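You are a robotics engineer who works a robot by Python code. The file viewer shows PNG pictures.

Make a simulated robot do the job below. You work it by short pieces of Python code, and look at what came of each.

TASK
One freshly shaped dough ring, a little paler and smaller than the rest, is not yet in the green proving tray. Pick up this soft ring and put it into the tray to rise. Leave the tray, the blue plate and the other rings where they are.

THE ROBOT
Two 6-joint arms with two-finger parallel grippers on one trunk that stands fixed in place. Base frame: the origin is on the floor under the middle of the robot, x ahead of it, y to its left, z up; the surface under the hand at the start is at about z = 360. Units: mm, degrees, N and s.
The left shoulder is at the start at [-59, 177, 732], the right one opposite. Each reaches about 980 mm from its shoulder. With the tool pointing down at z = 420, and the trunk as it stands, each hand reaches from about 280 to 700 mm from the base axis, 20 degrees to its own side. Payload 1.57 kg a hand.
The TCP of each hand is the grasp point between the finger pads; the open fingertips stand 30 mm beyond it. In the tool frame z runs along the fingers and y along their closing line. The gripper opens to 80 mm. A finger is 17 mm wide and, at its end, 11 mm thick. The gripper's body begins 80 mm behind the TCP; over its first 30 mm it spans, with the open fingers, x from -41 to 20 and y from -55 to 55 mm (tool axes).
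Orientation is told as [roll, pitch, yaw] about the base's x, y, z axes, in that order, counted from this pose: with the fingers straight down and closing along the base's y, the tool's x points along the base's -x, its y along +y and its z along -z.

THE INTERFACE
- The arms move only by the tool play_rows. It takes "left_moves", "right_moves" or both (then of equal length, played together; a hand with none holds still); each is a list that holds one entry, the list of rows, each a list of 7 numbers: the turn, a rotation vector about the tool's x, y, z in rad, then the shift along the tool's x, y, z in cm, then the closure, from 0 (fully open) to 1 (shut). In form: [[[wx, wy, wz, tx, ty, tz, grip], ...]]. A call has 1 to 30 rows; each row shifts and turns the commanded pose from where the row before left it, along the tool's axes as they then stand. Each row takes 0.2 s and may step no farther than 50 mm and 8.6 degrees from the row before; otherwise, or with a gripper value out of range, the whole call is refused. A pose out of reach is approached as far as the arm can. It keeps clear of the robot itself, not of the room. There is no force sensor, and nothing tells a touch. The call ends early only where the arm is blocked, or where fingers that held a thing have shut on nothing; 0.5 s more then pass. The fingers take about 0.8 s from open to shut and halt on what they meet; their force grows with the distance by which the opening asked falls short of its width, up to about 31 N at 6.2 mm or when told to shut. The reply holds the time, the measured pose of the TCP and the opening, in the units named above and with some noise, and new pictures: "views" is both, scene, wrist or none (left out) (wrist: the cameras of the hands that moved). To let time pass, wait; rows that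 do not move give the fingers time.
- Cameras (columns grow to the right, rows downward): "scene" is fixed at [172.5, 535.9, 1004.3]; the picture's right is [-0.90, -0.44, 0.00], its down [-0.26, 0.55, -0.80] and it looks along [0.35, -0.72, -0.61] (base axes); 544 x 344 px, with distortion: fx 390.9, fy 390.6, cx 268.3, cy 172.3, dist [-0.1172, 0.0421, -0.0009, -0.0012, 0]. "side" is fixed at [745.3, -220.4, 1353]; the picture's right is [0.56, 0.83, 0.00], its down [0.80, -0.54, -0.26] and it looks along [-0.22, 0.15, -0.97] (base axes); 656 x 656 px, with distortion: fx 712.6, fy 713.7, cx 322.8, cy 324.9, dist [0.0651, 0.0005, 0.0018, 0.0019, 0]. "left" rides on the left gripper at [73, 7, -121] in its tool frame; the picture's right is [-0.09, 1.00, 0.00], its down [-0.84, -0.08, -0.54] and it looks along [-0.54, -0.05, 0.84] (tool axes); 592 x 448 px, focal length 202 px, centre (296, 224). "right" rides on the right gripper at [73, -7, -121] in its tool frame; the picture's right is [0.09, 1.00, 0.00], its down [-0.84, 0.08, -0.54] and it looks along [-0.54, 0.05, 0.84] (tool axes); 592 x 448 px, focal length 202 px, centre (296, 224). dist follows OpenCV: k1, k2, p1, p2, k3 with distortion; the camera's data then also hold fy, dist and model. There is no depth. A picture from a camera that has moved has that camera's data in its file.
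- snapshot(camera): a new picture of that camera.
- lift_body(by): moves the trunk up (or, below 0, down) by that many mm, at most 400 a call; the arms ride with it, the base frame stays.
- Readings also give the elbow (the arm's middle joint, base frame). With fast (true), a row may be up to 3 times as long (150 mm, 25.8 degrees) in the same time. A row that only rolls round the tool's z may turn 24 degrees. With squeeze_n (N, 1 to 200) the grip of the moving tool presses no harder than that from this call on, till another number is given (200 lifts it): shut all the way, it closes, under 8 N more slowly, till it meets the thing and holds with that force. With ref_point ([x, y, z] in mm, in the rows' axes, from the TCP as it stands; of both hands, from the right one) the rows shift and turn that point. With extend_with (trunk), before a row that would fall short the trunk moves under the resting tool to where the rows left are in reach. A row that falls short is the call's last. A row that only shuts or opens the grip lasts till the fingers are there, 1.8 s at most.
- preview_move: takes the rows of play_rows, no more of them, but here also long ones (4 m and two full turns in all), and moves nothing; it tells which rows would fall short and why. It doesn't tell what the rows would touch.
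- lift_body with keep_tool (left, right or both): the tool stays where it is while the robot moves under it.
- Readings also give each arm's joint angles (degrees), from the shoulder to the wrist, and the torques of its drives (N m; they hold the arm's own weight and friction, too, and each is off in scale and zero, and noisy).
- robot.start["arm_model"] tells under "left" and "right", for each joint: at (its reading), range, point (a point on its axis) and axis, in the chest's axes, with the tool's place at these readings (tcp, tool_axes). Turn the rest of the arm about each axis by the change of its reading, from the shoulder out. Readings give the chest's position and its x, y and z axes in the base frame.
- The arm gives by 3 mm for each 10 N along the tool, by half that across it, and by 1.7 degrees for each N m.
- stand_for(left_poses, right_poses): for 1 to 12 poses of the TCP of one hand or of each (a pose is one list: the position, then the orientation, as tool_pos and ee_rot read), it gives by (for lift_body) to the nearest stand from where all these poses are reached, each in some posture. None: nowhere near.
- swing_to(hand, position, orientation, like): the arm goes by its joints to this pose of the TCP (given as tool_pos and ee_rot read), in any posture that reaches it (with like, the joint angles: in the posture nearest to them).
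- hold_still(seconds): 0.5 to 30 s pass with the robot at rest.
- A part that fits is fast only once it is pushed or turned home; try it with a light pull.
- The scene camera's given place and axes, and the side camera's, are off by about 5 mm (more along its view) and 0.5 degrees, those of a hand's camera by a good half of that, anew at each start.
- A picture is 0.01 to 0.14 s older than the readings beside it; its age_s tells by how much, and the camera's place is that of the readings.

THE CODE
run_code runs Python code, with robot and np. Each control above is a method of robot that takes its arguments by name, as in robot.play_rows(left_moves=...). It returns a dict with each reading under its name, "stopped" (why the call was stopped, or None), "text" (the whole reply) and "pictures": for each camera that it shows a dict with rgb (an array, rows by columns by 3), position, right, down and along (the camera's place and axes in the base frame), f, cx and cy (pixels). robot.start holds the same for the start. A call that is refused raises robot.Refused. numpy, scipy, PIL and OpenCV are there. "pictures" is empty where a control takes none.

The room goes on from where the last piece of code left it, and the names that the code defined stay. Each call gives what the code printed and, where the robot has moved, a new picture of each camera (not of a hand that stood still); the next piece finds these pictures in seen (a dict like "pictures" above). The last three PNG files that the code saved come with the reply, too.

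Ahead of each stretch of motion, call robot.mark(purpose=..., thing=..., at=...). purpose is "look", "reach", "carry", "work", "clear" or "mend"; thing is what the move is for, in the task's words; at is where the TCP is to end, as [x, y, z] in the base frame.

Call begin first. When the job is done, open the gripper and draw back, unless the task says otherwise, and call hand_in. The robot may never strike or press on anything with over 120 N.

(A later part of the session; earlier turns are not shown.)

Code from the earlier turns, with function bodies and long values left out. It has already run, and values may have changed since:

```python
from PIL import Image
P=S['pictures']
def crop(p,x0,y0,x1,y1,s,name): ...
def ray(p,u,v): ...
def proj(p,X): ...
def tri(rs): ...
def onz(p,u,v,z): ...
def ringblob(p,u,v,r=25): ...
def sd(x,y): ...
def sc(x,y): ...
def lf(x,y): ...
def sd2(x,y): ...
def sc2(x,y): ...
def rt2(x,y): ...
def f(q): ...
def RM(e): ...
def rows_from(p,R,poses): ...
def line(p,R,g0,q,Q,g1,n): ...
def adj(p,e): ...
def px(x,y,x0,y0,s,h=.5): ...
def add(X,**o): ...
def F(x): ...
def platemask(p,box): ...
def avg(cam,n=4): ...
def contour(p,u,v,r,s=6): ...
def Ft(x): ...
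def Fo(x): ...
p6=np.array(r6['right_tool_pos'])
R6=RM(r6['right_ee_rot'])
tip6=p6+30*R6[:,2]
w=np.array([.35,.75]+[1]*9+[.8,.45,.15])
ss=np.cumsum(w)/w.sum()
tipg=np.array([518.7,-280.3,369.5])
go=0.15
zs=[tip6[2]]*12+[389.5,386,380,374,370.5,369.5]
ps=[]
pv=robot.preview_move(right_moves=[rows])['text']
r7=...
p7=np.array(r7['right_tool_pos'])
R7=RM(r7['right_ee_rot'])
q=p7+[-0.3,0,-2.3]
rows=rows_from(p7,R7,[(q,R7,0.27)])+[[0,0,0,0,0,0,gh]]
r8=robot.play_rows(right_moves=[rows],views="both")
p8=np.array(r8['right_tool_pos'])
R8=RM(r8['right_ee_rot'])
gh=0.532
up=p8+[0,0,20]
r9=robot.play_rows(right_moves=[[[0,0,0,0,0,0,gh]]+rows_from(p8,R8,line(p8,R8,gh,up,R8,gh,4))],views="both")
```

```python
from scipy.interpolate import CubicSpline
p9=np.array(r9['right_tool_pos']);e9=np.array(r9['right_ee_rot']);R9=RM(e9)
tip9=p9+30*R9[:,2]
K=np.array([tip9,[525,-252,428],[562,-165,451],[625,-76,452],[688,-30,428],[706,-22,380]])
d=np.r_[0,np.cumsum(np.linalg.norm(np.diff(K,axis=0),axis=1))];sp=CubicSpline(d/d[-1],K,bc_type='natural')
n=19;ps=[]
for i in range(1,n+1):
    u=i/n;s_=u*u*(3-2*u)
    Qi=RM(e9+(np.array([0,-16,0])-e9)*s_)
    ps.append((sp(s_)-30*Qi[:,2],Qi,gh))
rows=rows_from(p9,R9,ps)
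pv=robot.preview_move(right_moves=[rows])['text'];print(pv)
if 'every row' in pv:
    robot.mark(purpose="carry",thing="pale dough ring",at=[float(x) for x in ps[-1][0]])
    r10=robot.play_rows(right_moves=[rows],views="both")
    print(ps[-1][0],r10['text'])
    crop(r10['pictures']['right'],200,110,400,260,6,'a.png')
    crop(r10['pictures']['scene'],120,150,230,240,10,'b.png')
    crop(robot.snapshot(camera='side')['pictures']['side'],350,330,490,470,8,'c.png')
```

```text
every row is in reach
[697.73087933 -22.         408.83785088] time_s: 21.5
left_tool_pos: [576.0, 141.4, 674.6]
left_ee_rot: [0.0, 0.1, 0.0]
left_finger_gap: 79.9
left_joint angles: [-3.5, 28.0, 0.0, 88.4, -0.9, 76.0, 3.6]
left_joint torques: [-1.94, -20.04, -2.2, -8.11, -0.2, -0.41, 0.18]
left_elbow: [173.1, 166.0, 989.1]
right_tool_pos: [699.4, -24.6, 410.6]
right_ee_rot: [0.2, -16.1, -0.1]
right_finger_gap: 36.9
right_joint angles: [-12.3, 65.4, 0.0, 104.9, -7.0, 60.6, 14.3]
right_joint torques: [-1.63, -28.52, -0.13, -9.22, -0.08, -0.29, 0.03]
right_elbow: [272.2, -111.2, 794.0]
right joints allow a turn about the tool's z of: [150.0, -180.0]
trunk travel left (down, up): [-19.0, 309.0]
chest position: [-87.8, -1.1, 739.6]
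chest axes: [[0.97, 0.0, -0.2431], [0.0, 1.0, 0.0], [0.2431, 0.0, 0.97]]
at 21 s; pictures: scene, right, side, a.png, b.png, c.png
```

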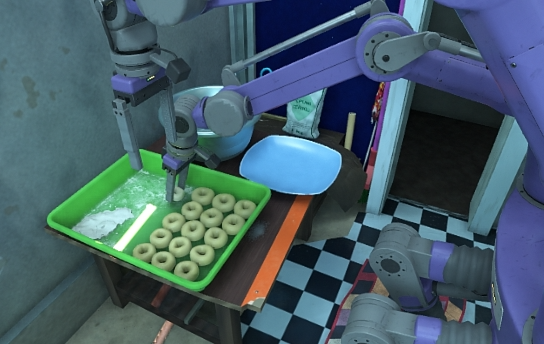

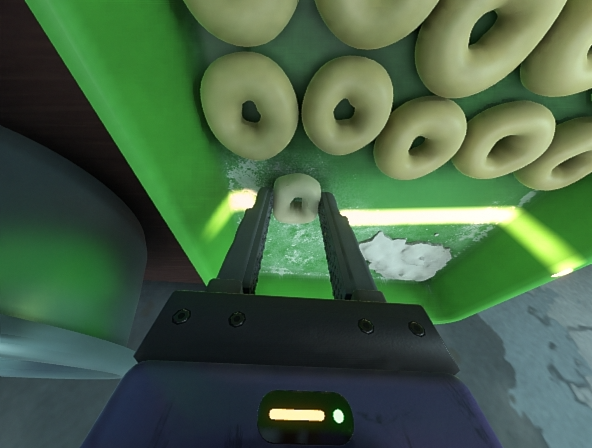

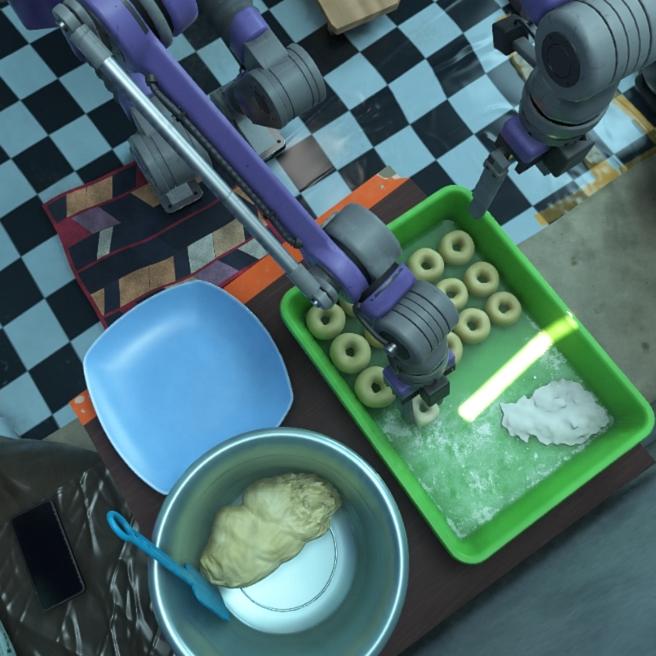

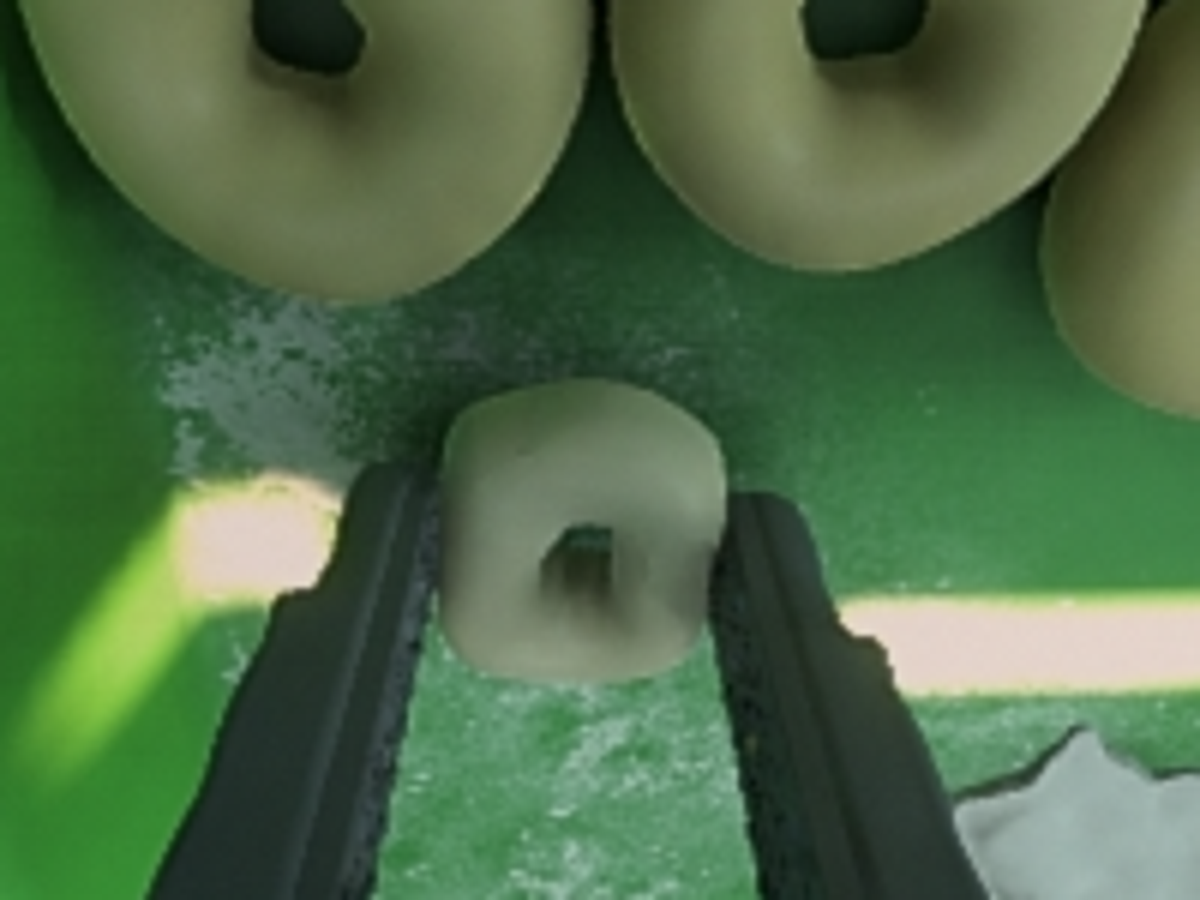

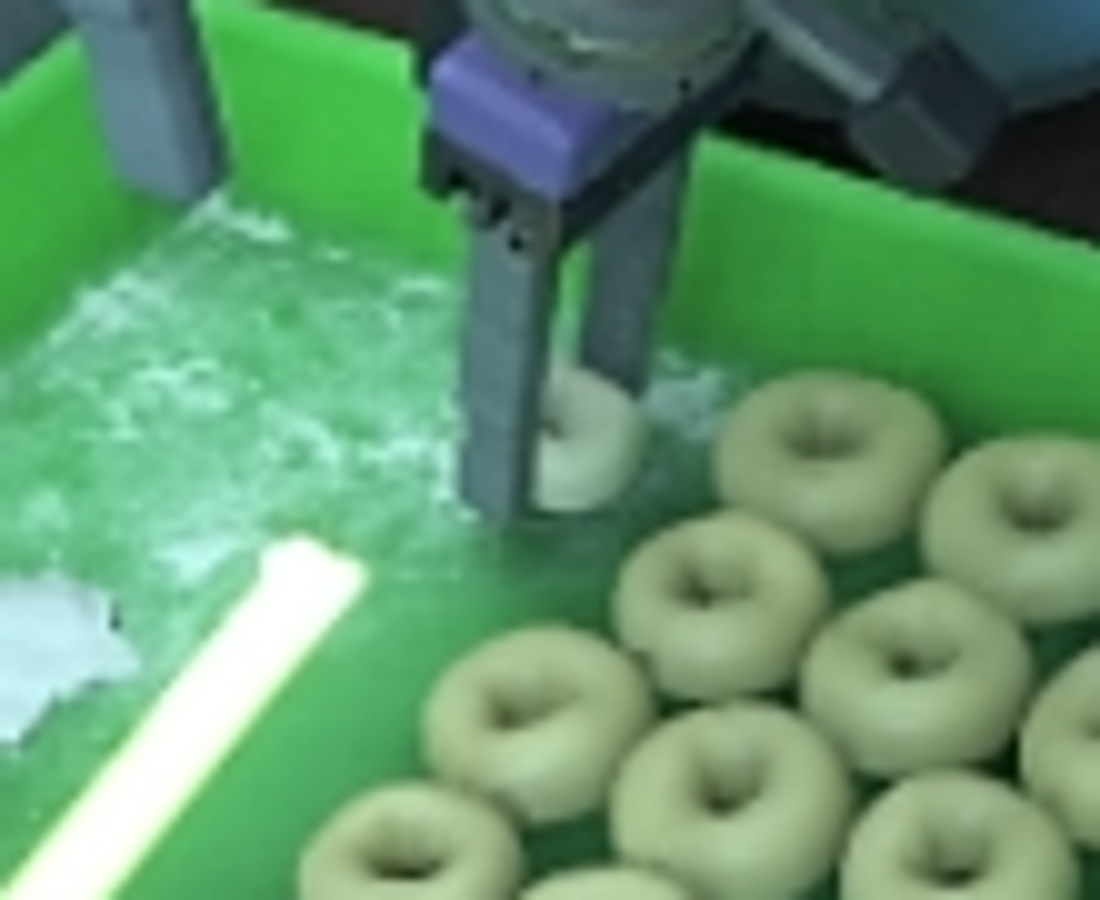

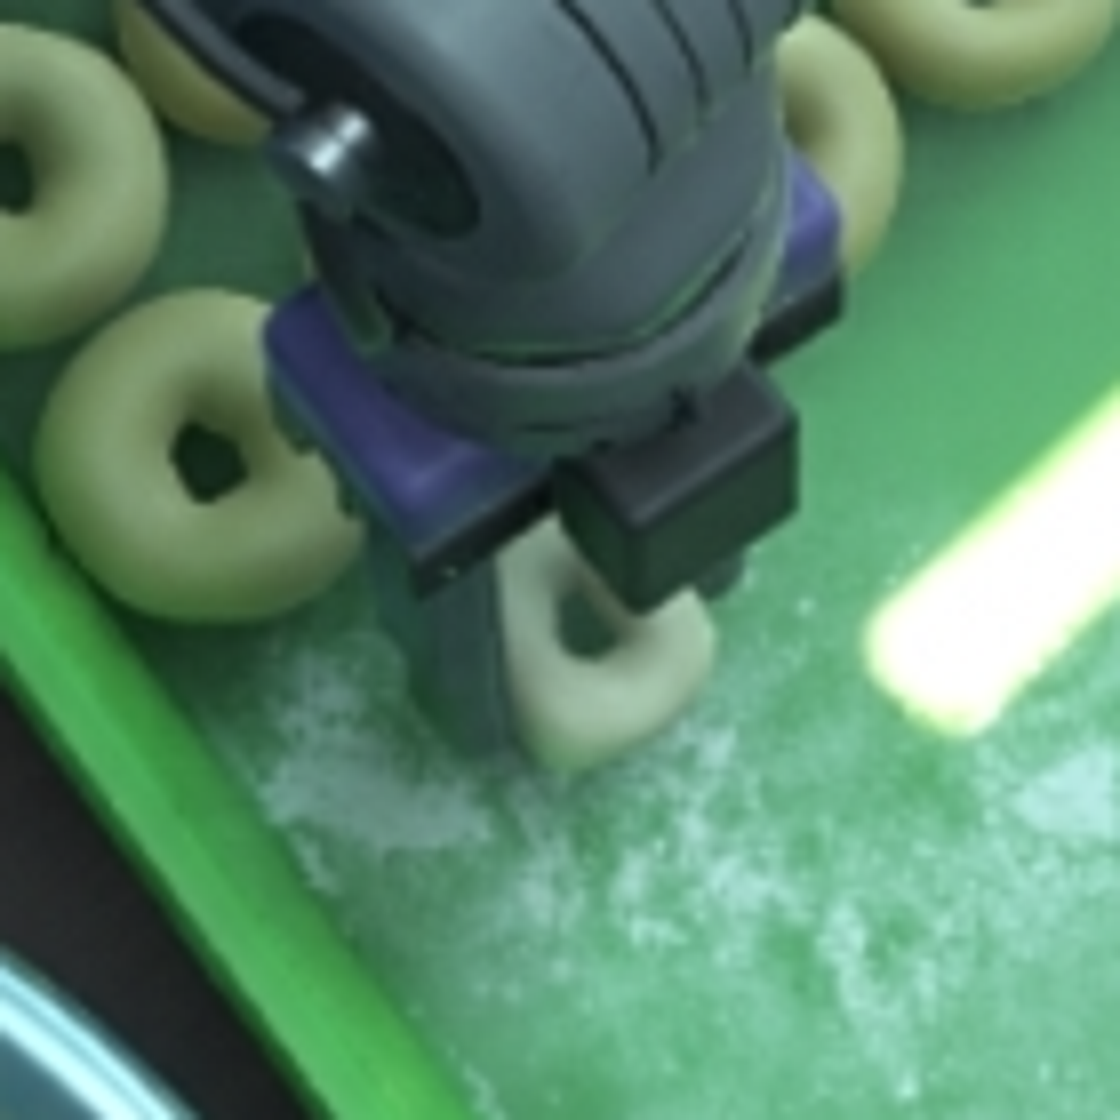

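```python
pa=np.array(r10['right_tool_pos']);Ra=RM(r10['right_ee_rot'])
q=pa+[0,0,-13.5]
robot.mark(purpose="carry",thing="pale dough ring",at=[float(x) for x in q])
r11=robot.play_rows(right_moves=[rows_from(pa,Ra,line(pa,Ra,gh,q,Ra,gh,4))],views="both")
print(q,r11['text'])
crop(r11['pictures']['right'],200,110,400,260,6,'a.png')
crop(r11['pictures']['scene'],120,150,230,240,10,'b.png')
```

```text
[699.4 -24.6 397.1] time_s: 22.6
left_tool_pos: [576.0, 141.4, 674.6]
left_ee_rot: [0.0, 0.1, 0.0]
left_finger_gap: 79.9
left_joint angles: [-3.5, 28.0, 0.0, 88.4, -0.9, 76.0, 3.6]
left_joint torques: [-1.72, -20.15, -1.67, -8.25, -0.24, -0.38, 0.1]
left_elbow: [173.1, 166.0, 989.1]
right_tool_pos: [697.8, -24.6, 395.9]
right_ee_rot: [0.2, -16.1, -0.1]
right_finger_gap: 36.9
right_joint angles: [-12.2, 67.0, 0.0, 105.8, -6.9, 60.5, 14.1]
right_joint torques: [-1.08, -28.48, -0.12, -8.83, 0.03, -0.27, -0.04]
right_elbow: [273.5, -109.0, 788.2]
right joints allow a turn about the tool's z of: [150.0, -180.0]
trunk travel left (down, up): [-19.0, 309.0]
chest position: [-87.8, -1.1, 739.5]
chest axes: [[0.97, 0.0, -0.2431], [0.0, 1.0, 0.0], [0.2431, 0.0, 0.97]]
at 23 s; pictures: scene, right, side, a.png, b.png
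```

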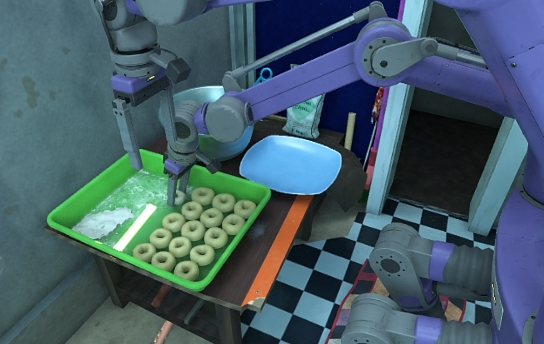

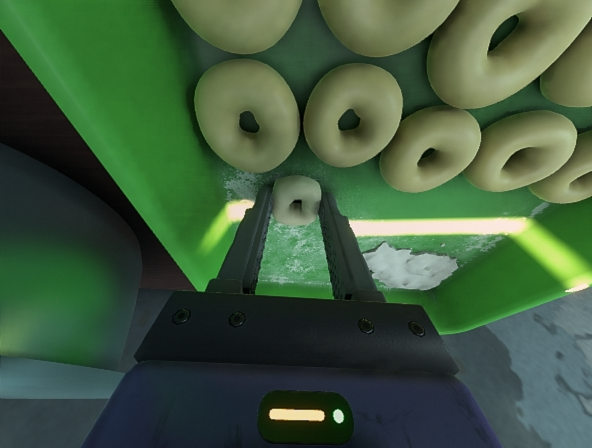

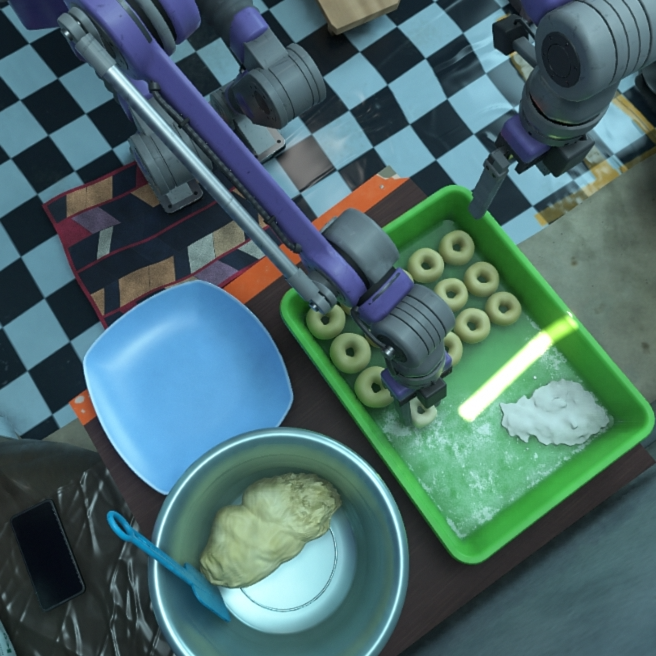

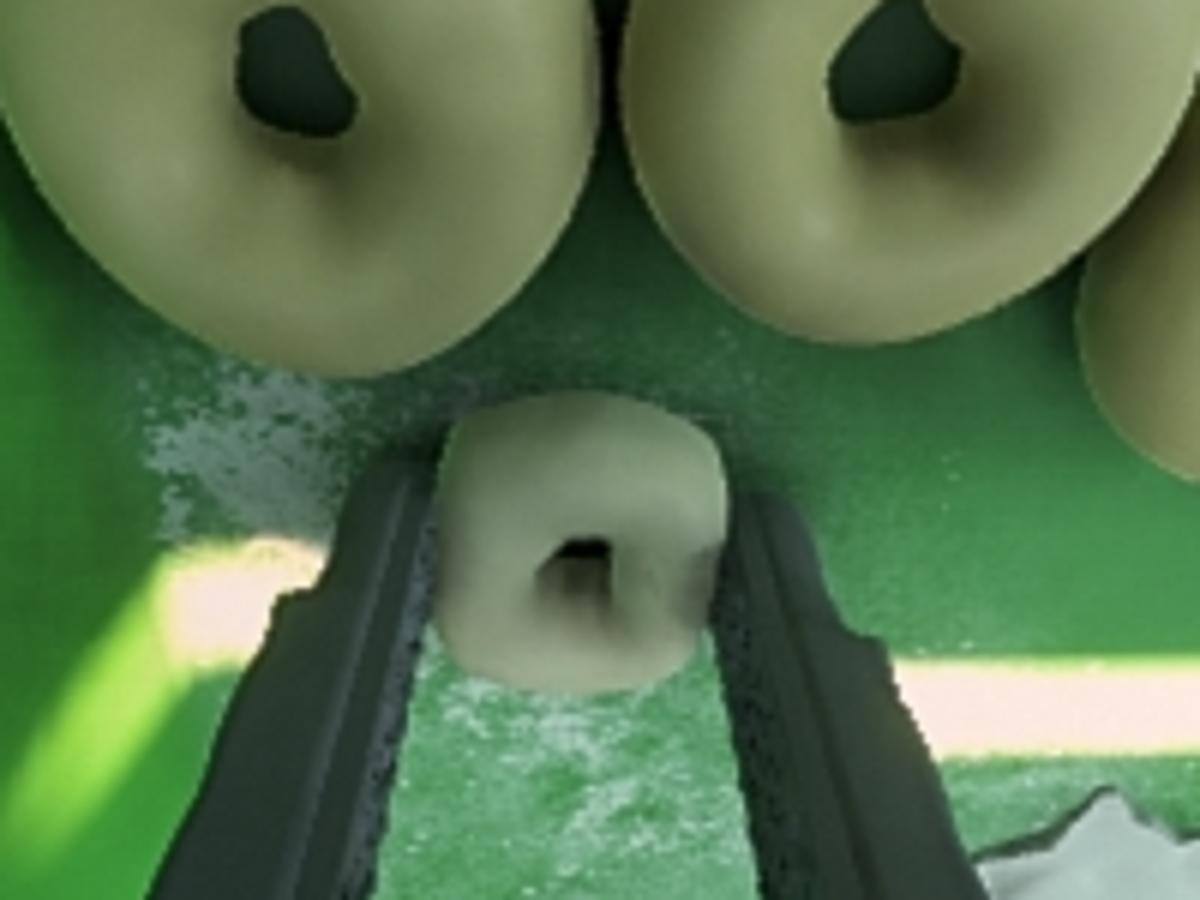

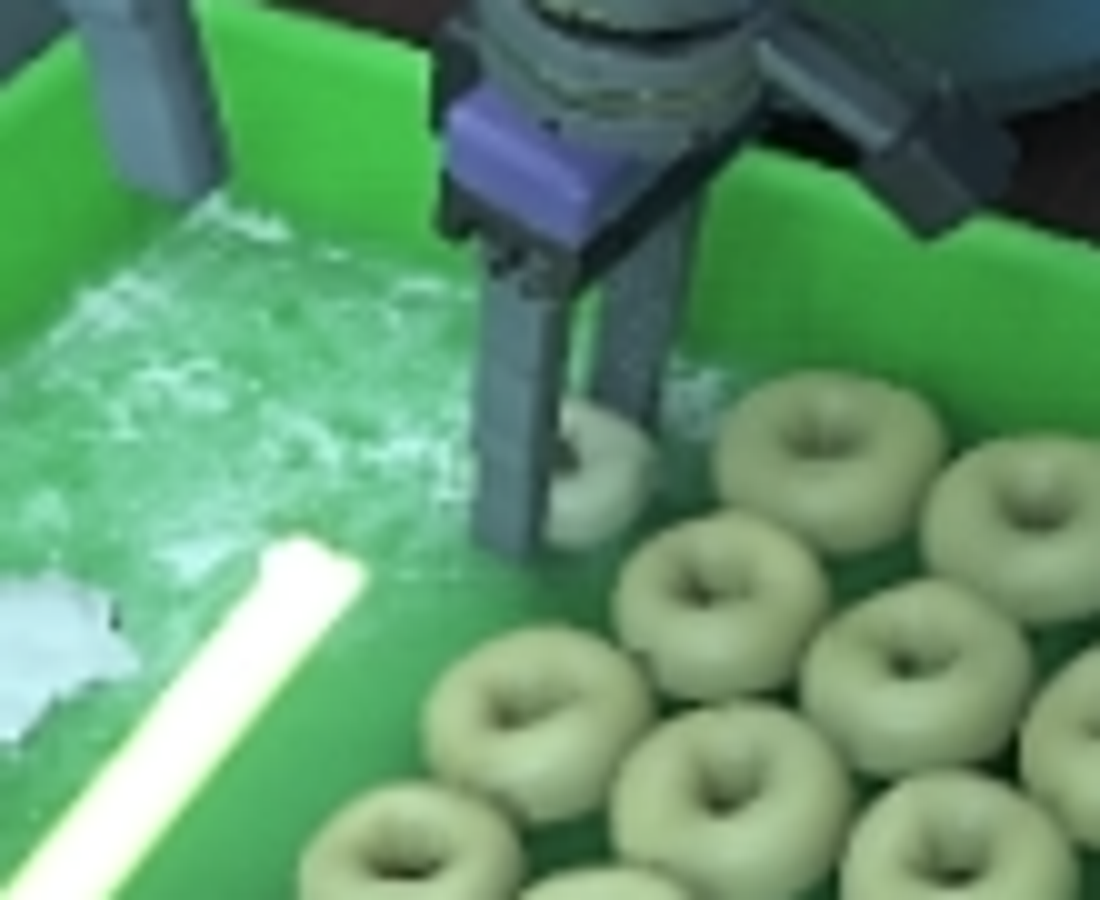

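```python
robot.mark(purpose="clear",thing="pale dough ring",at=[float(x) for x in r11['right_tool_pos']])
r12=robot.play_rows(right_moves=[[[0,0,0,0,0,0,0.25]]],views="both")
print(r12['right_tool_pos'],r12['right_finger_gap'],r12['stopped'])
crop(r12['pictures']['right'],200,110,400,260,6,'a.png')
crop(robot.snapshot(camera='side')['pictures']['side'],370,360,470,460,10,'c.png')
```

```text
[697.8, -24.7, 395.9] 59.8 None
at 23 s; pictures: scene, right, side, a.png, c.png
```

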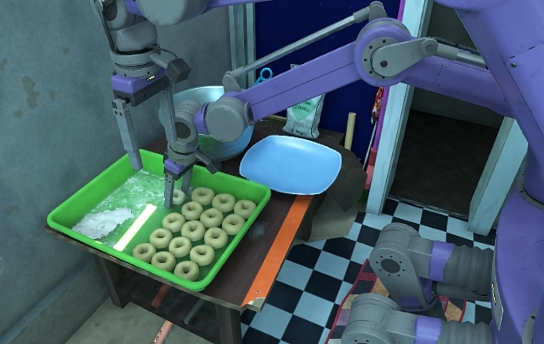

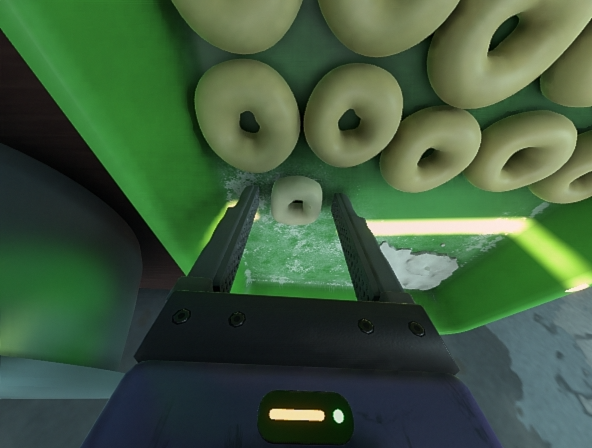

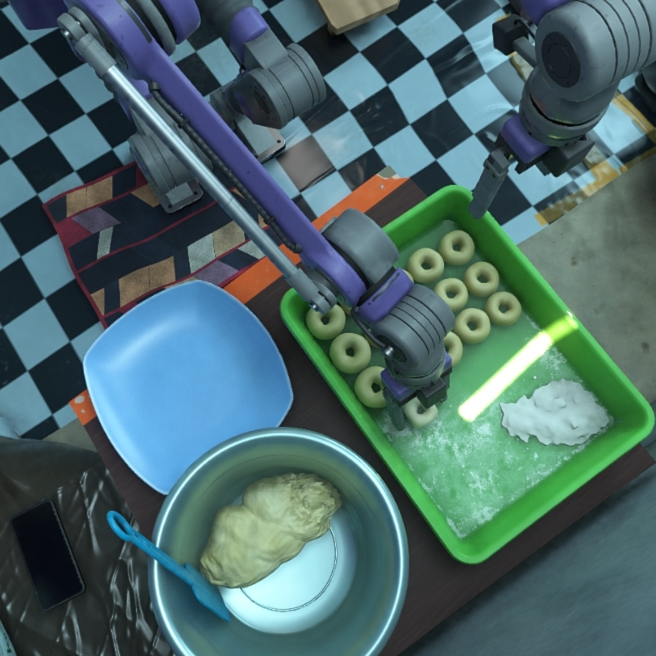

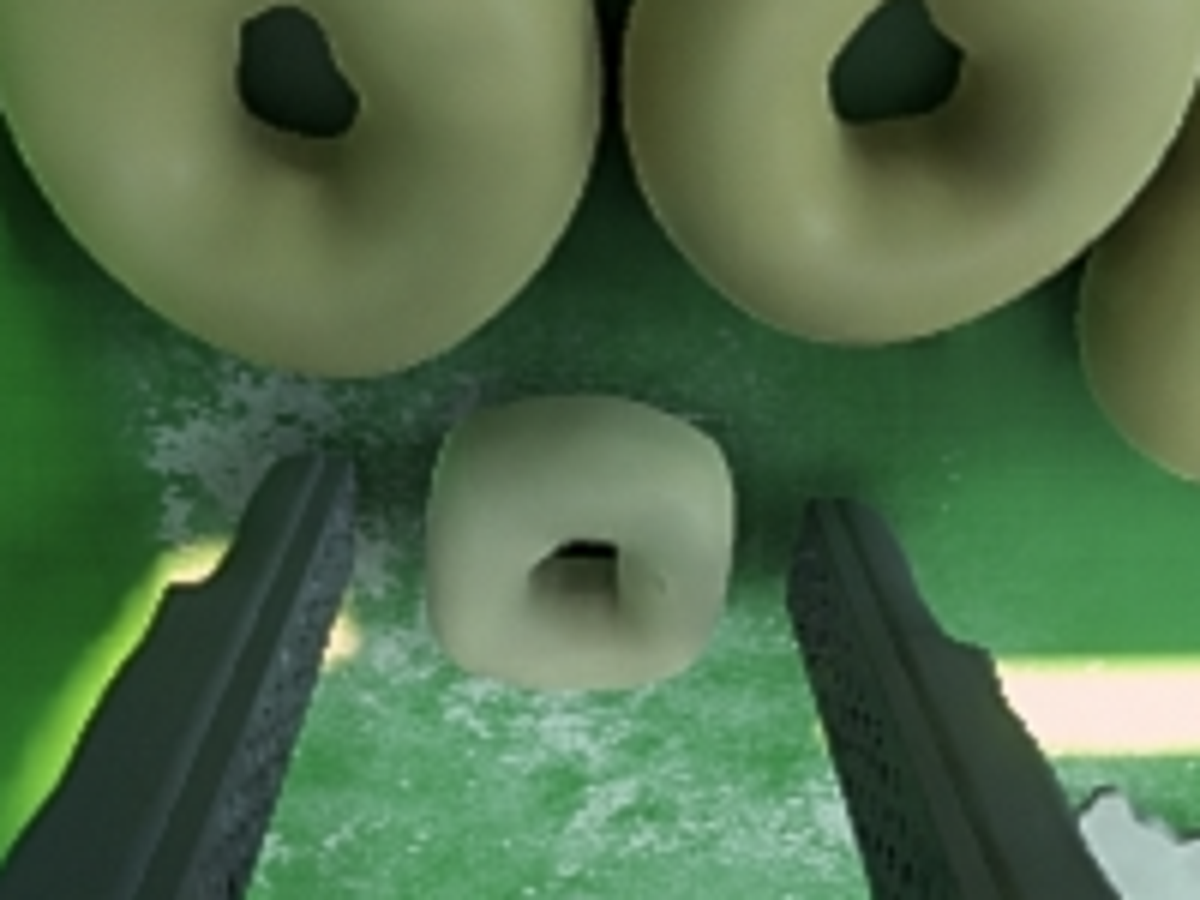

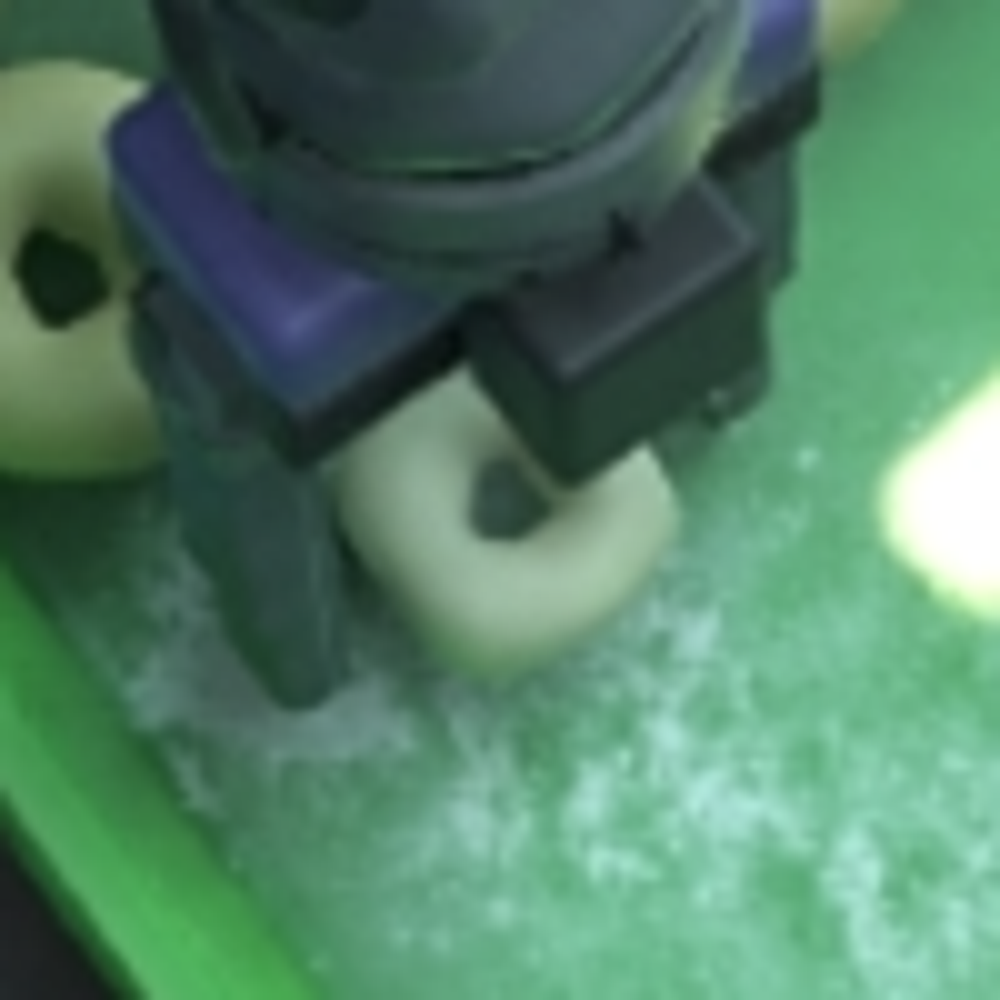

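```python
pb=np.array(r12['right_tool_pos']);Rb=RM(r12['right_ee_rot'])
c1=pb+[-8,0,110];end=np.array([590,-75,570.]);n=10;ps=[]
for i in range(1,n+1):
    u=i/n;s_=u*u*(3-2*u)
    q=(1-s_)**2*pb+2*s_*(1-s_)*c1+s_*s_*end
    ps.append((q,Rb,0.25*float(np.clip((540-q[2])/80,0,1))))
rows=rows_from(pb,Rb,ps)
pv=robot.preview_move(right_moves=[rows])['text'];print(pv)
if 'every row' in pv:
    robot.mark(purpose="clear",thing="pale dough ring",at=[float(x) for x in end])
    r13=robot.play_rows(right_moves=[rows],views="both")
    print(r13['right_tool_pos'],r13['right_finger_gap'],r13['stopped'])
    sF=robot.snapshot(camera='side')['pictures']['side']
    crop(sF,350,330,490,470,8,'c.png')
    Image.fromarray(np.clip(np.abs(np.asarray(sF['rgb'],float)-np.asarray(P['side']['rgb'],float))*3,0,255).astype(np.uint8)).save('a.png')
```

```text
every row is in reach
[587.3, -73.1, 570.3] 79.7 None
at 26 s; pictures: scene, right, side, c.png, a.png
```

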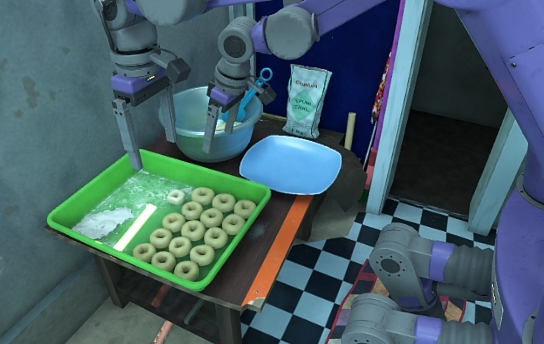

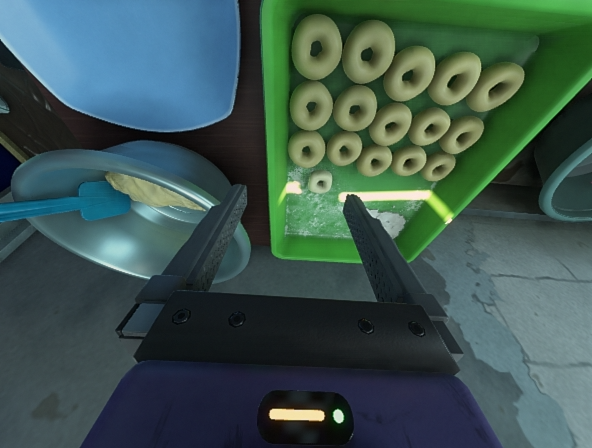

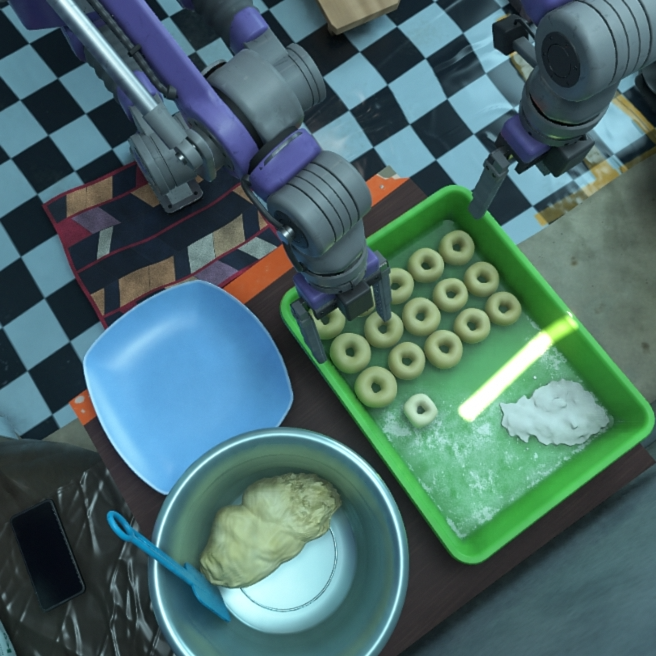

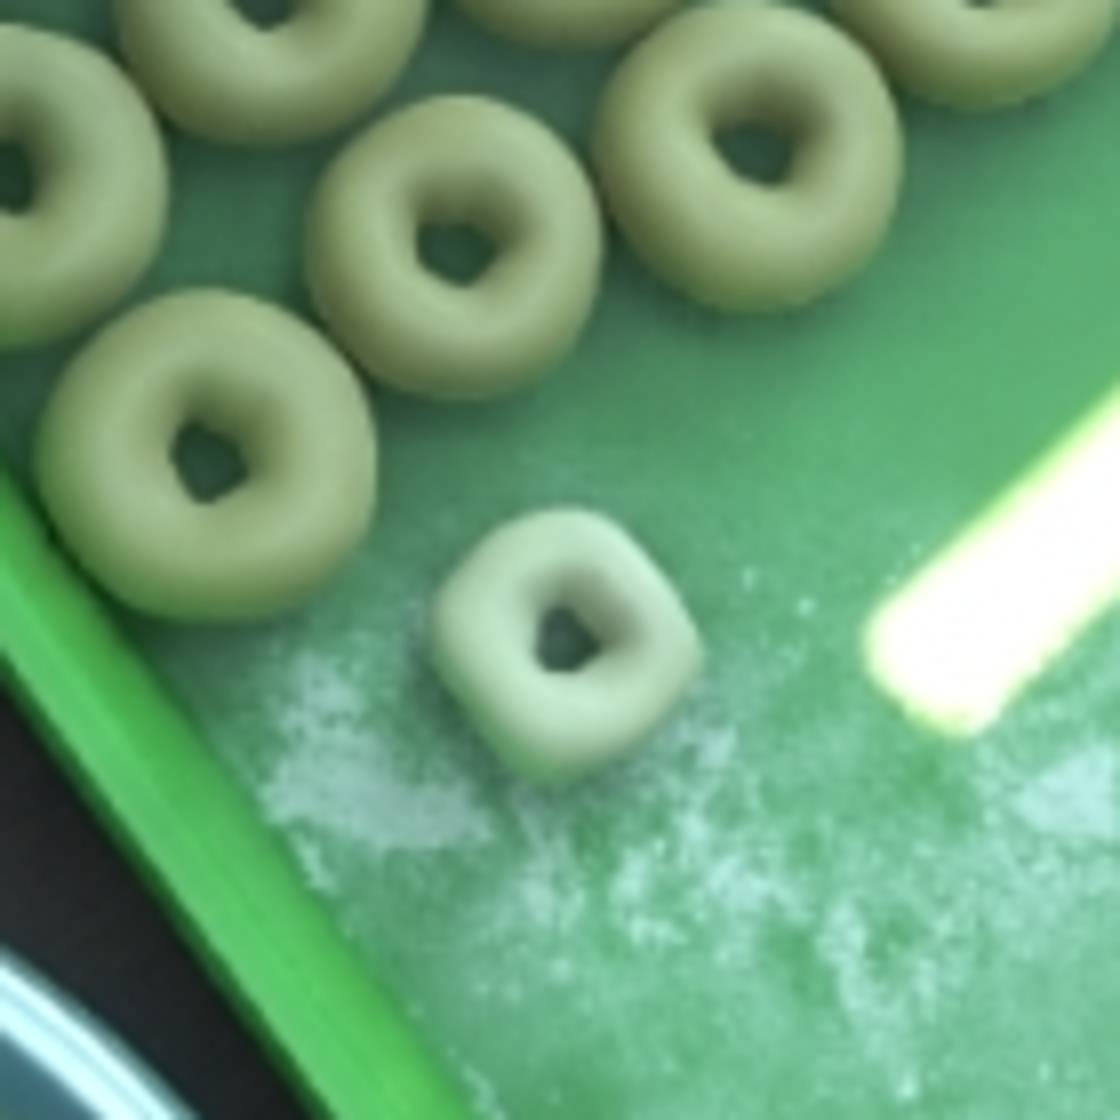

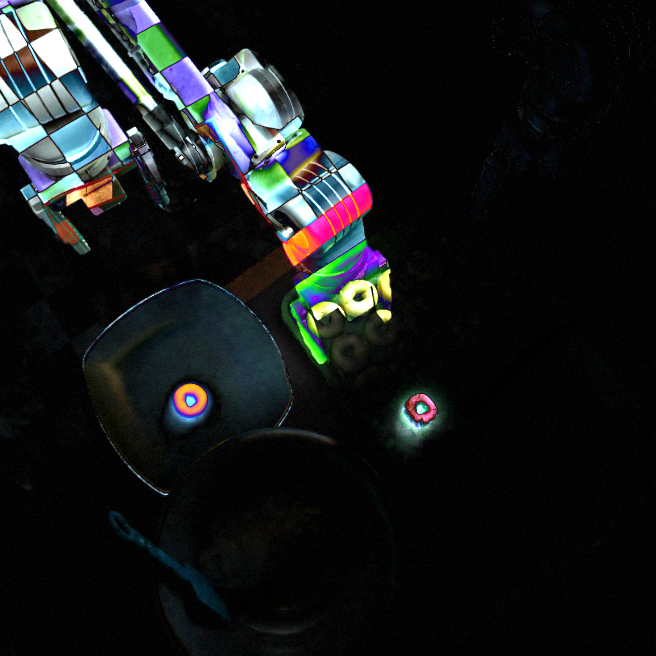

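Request:
hand_in()

```text
Handed in.
```

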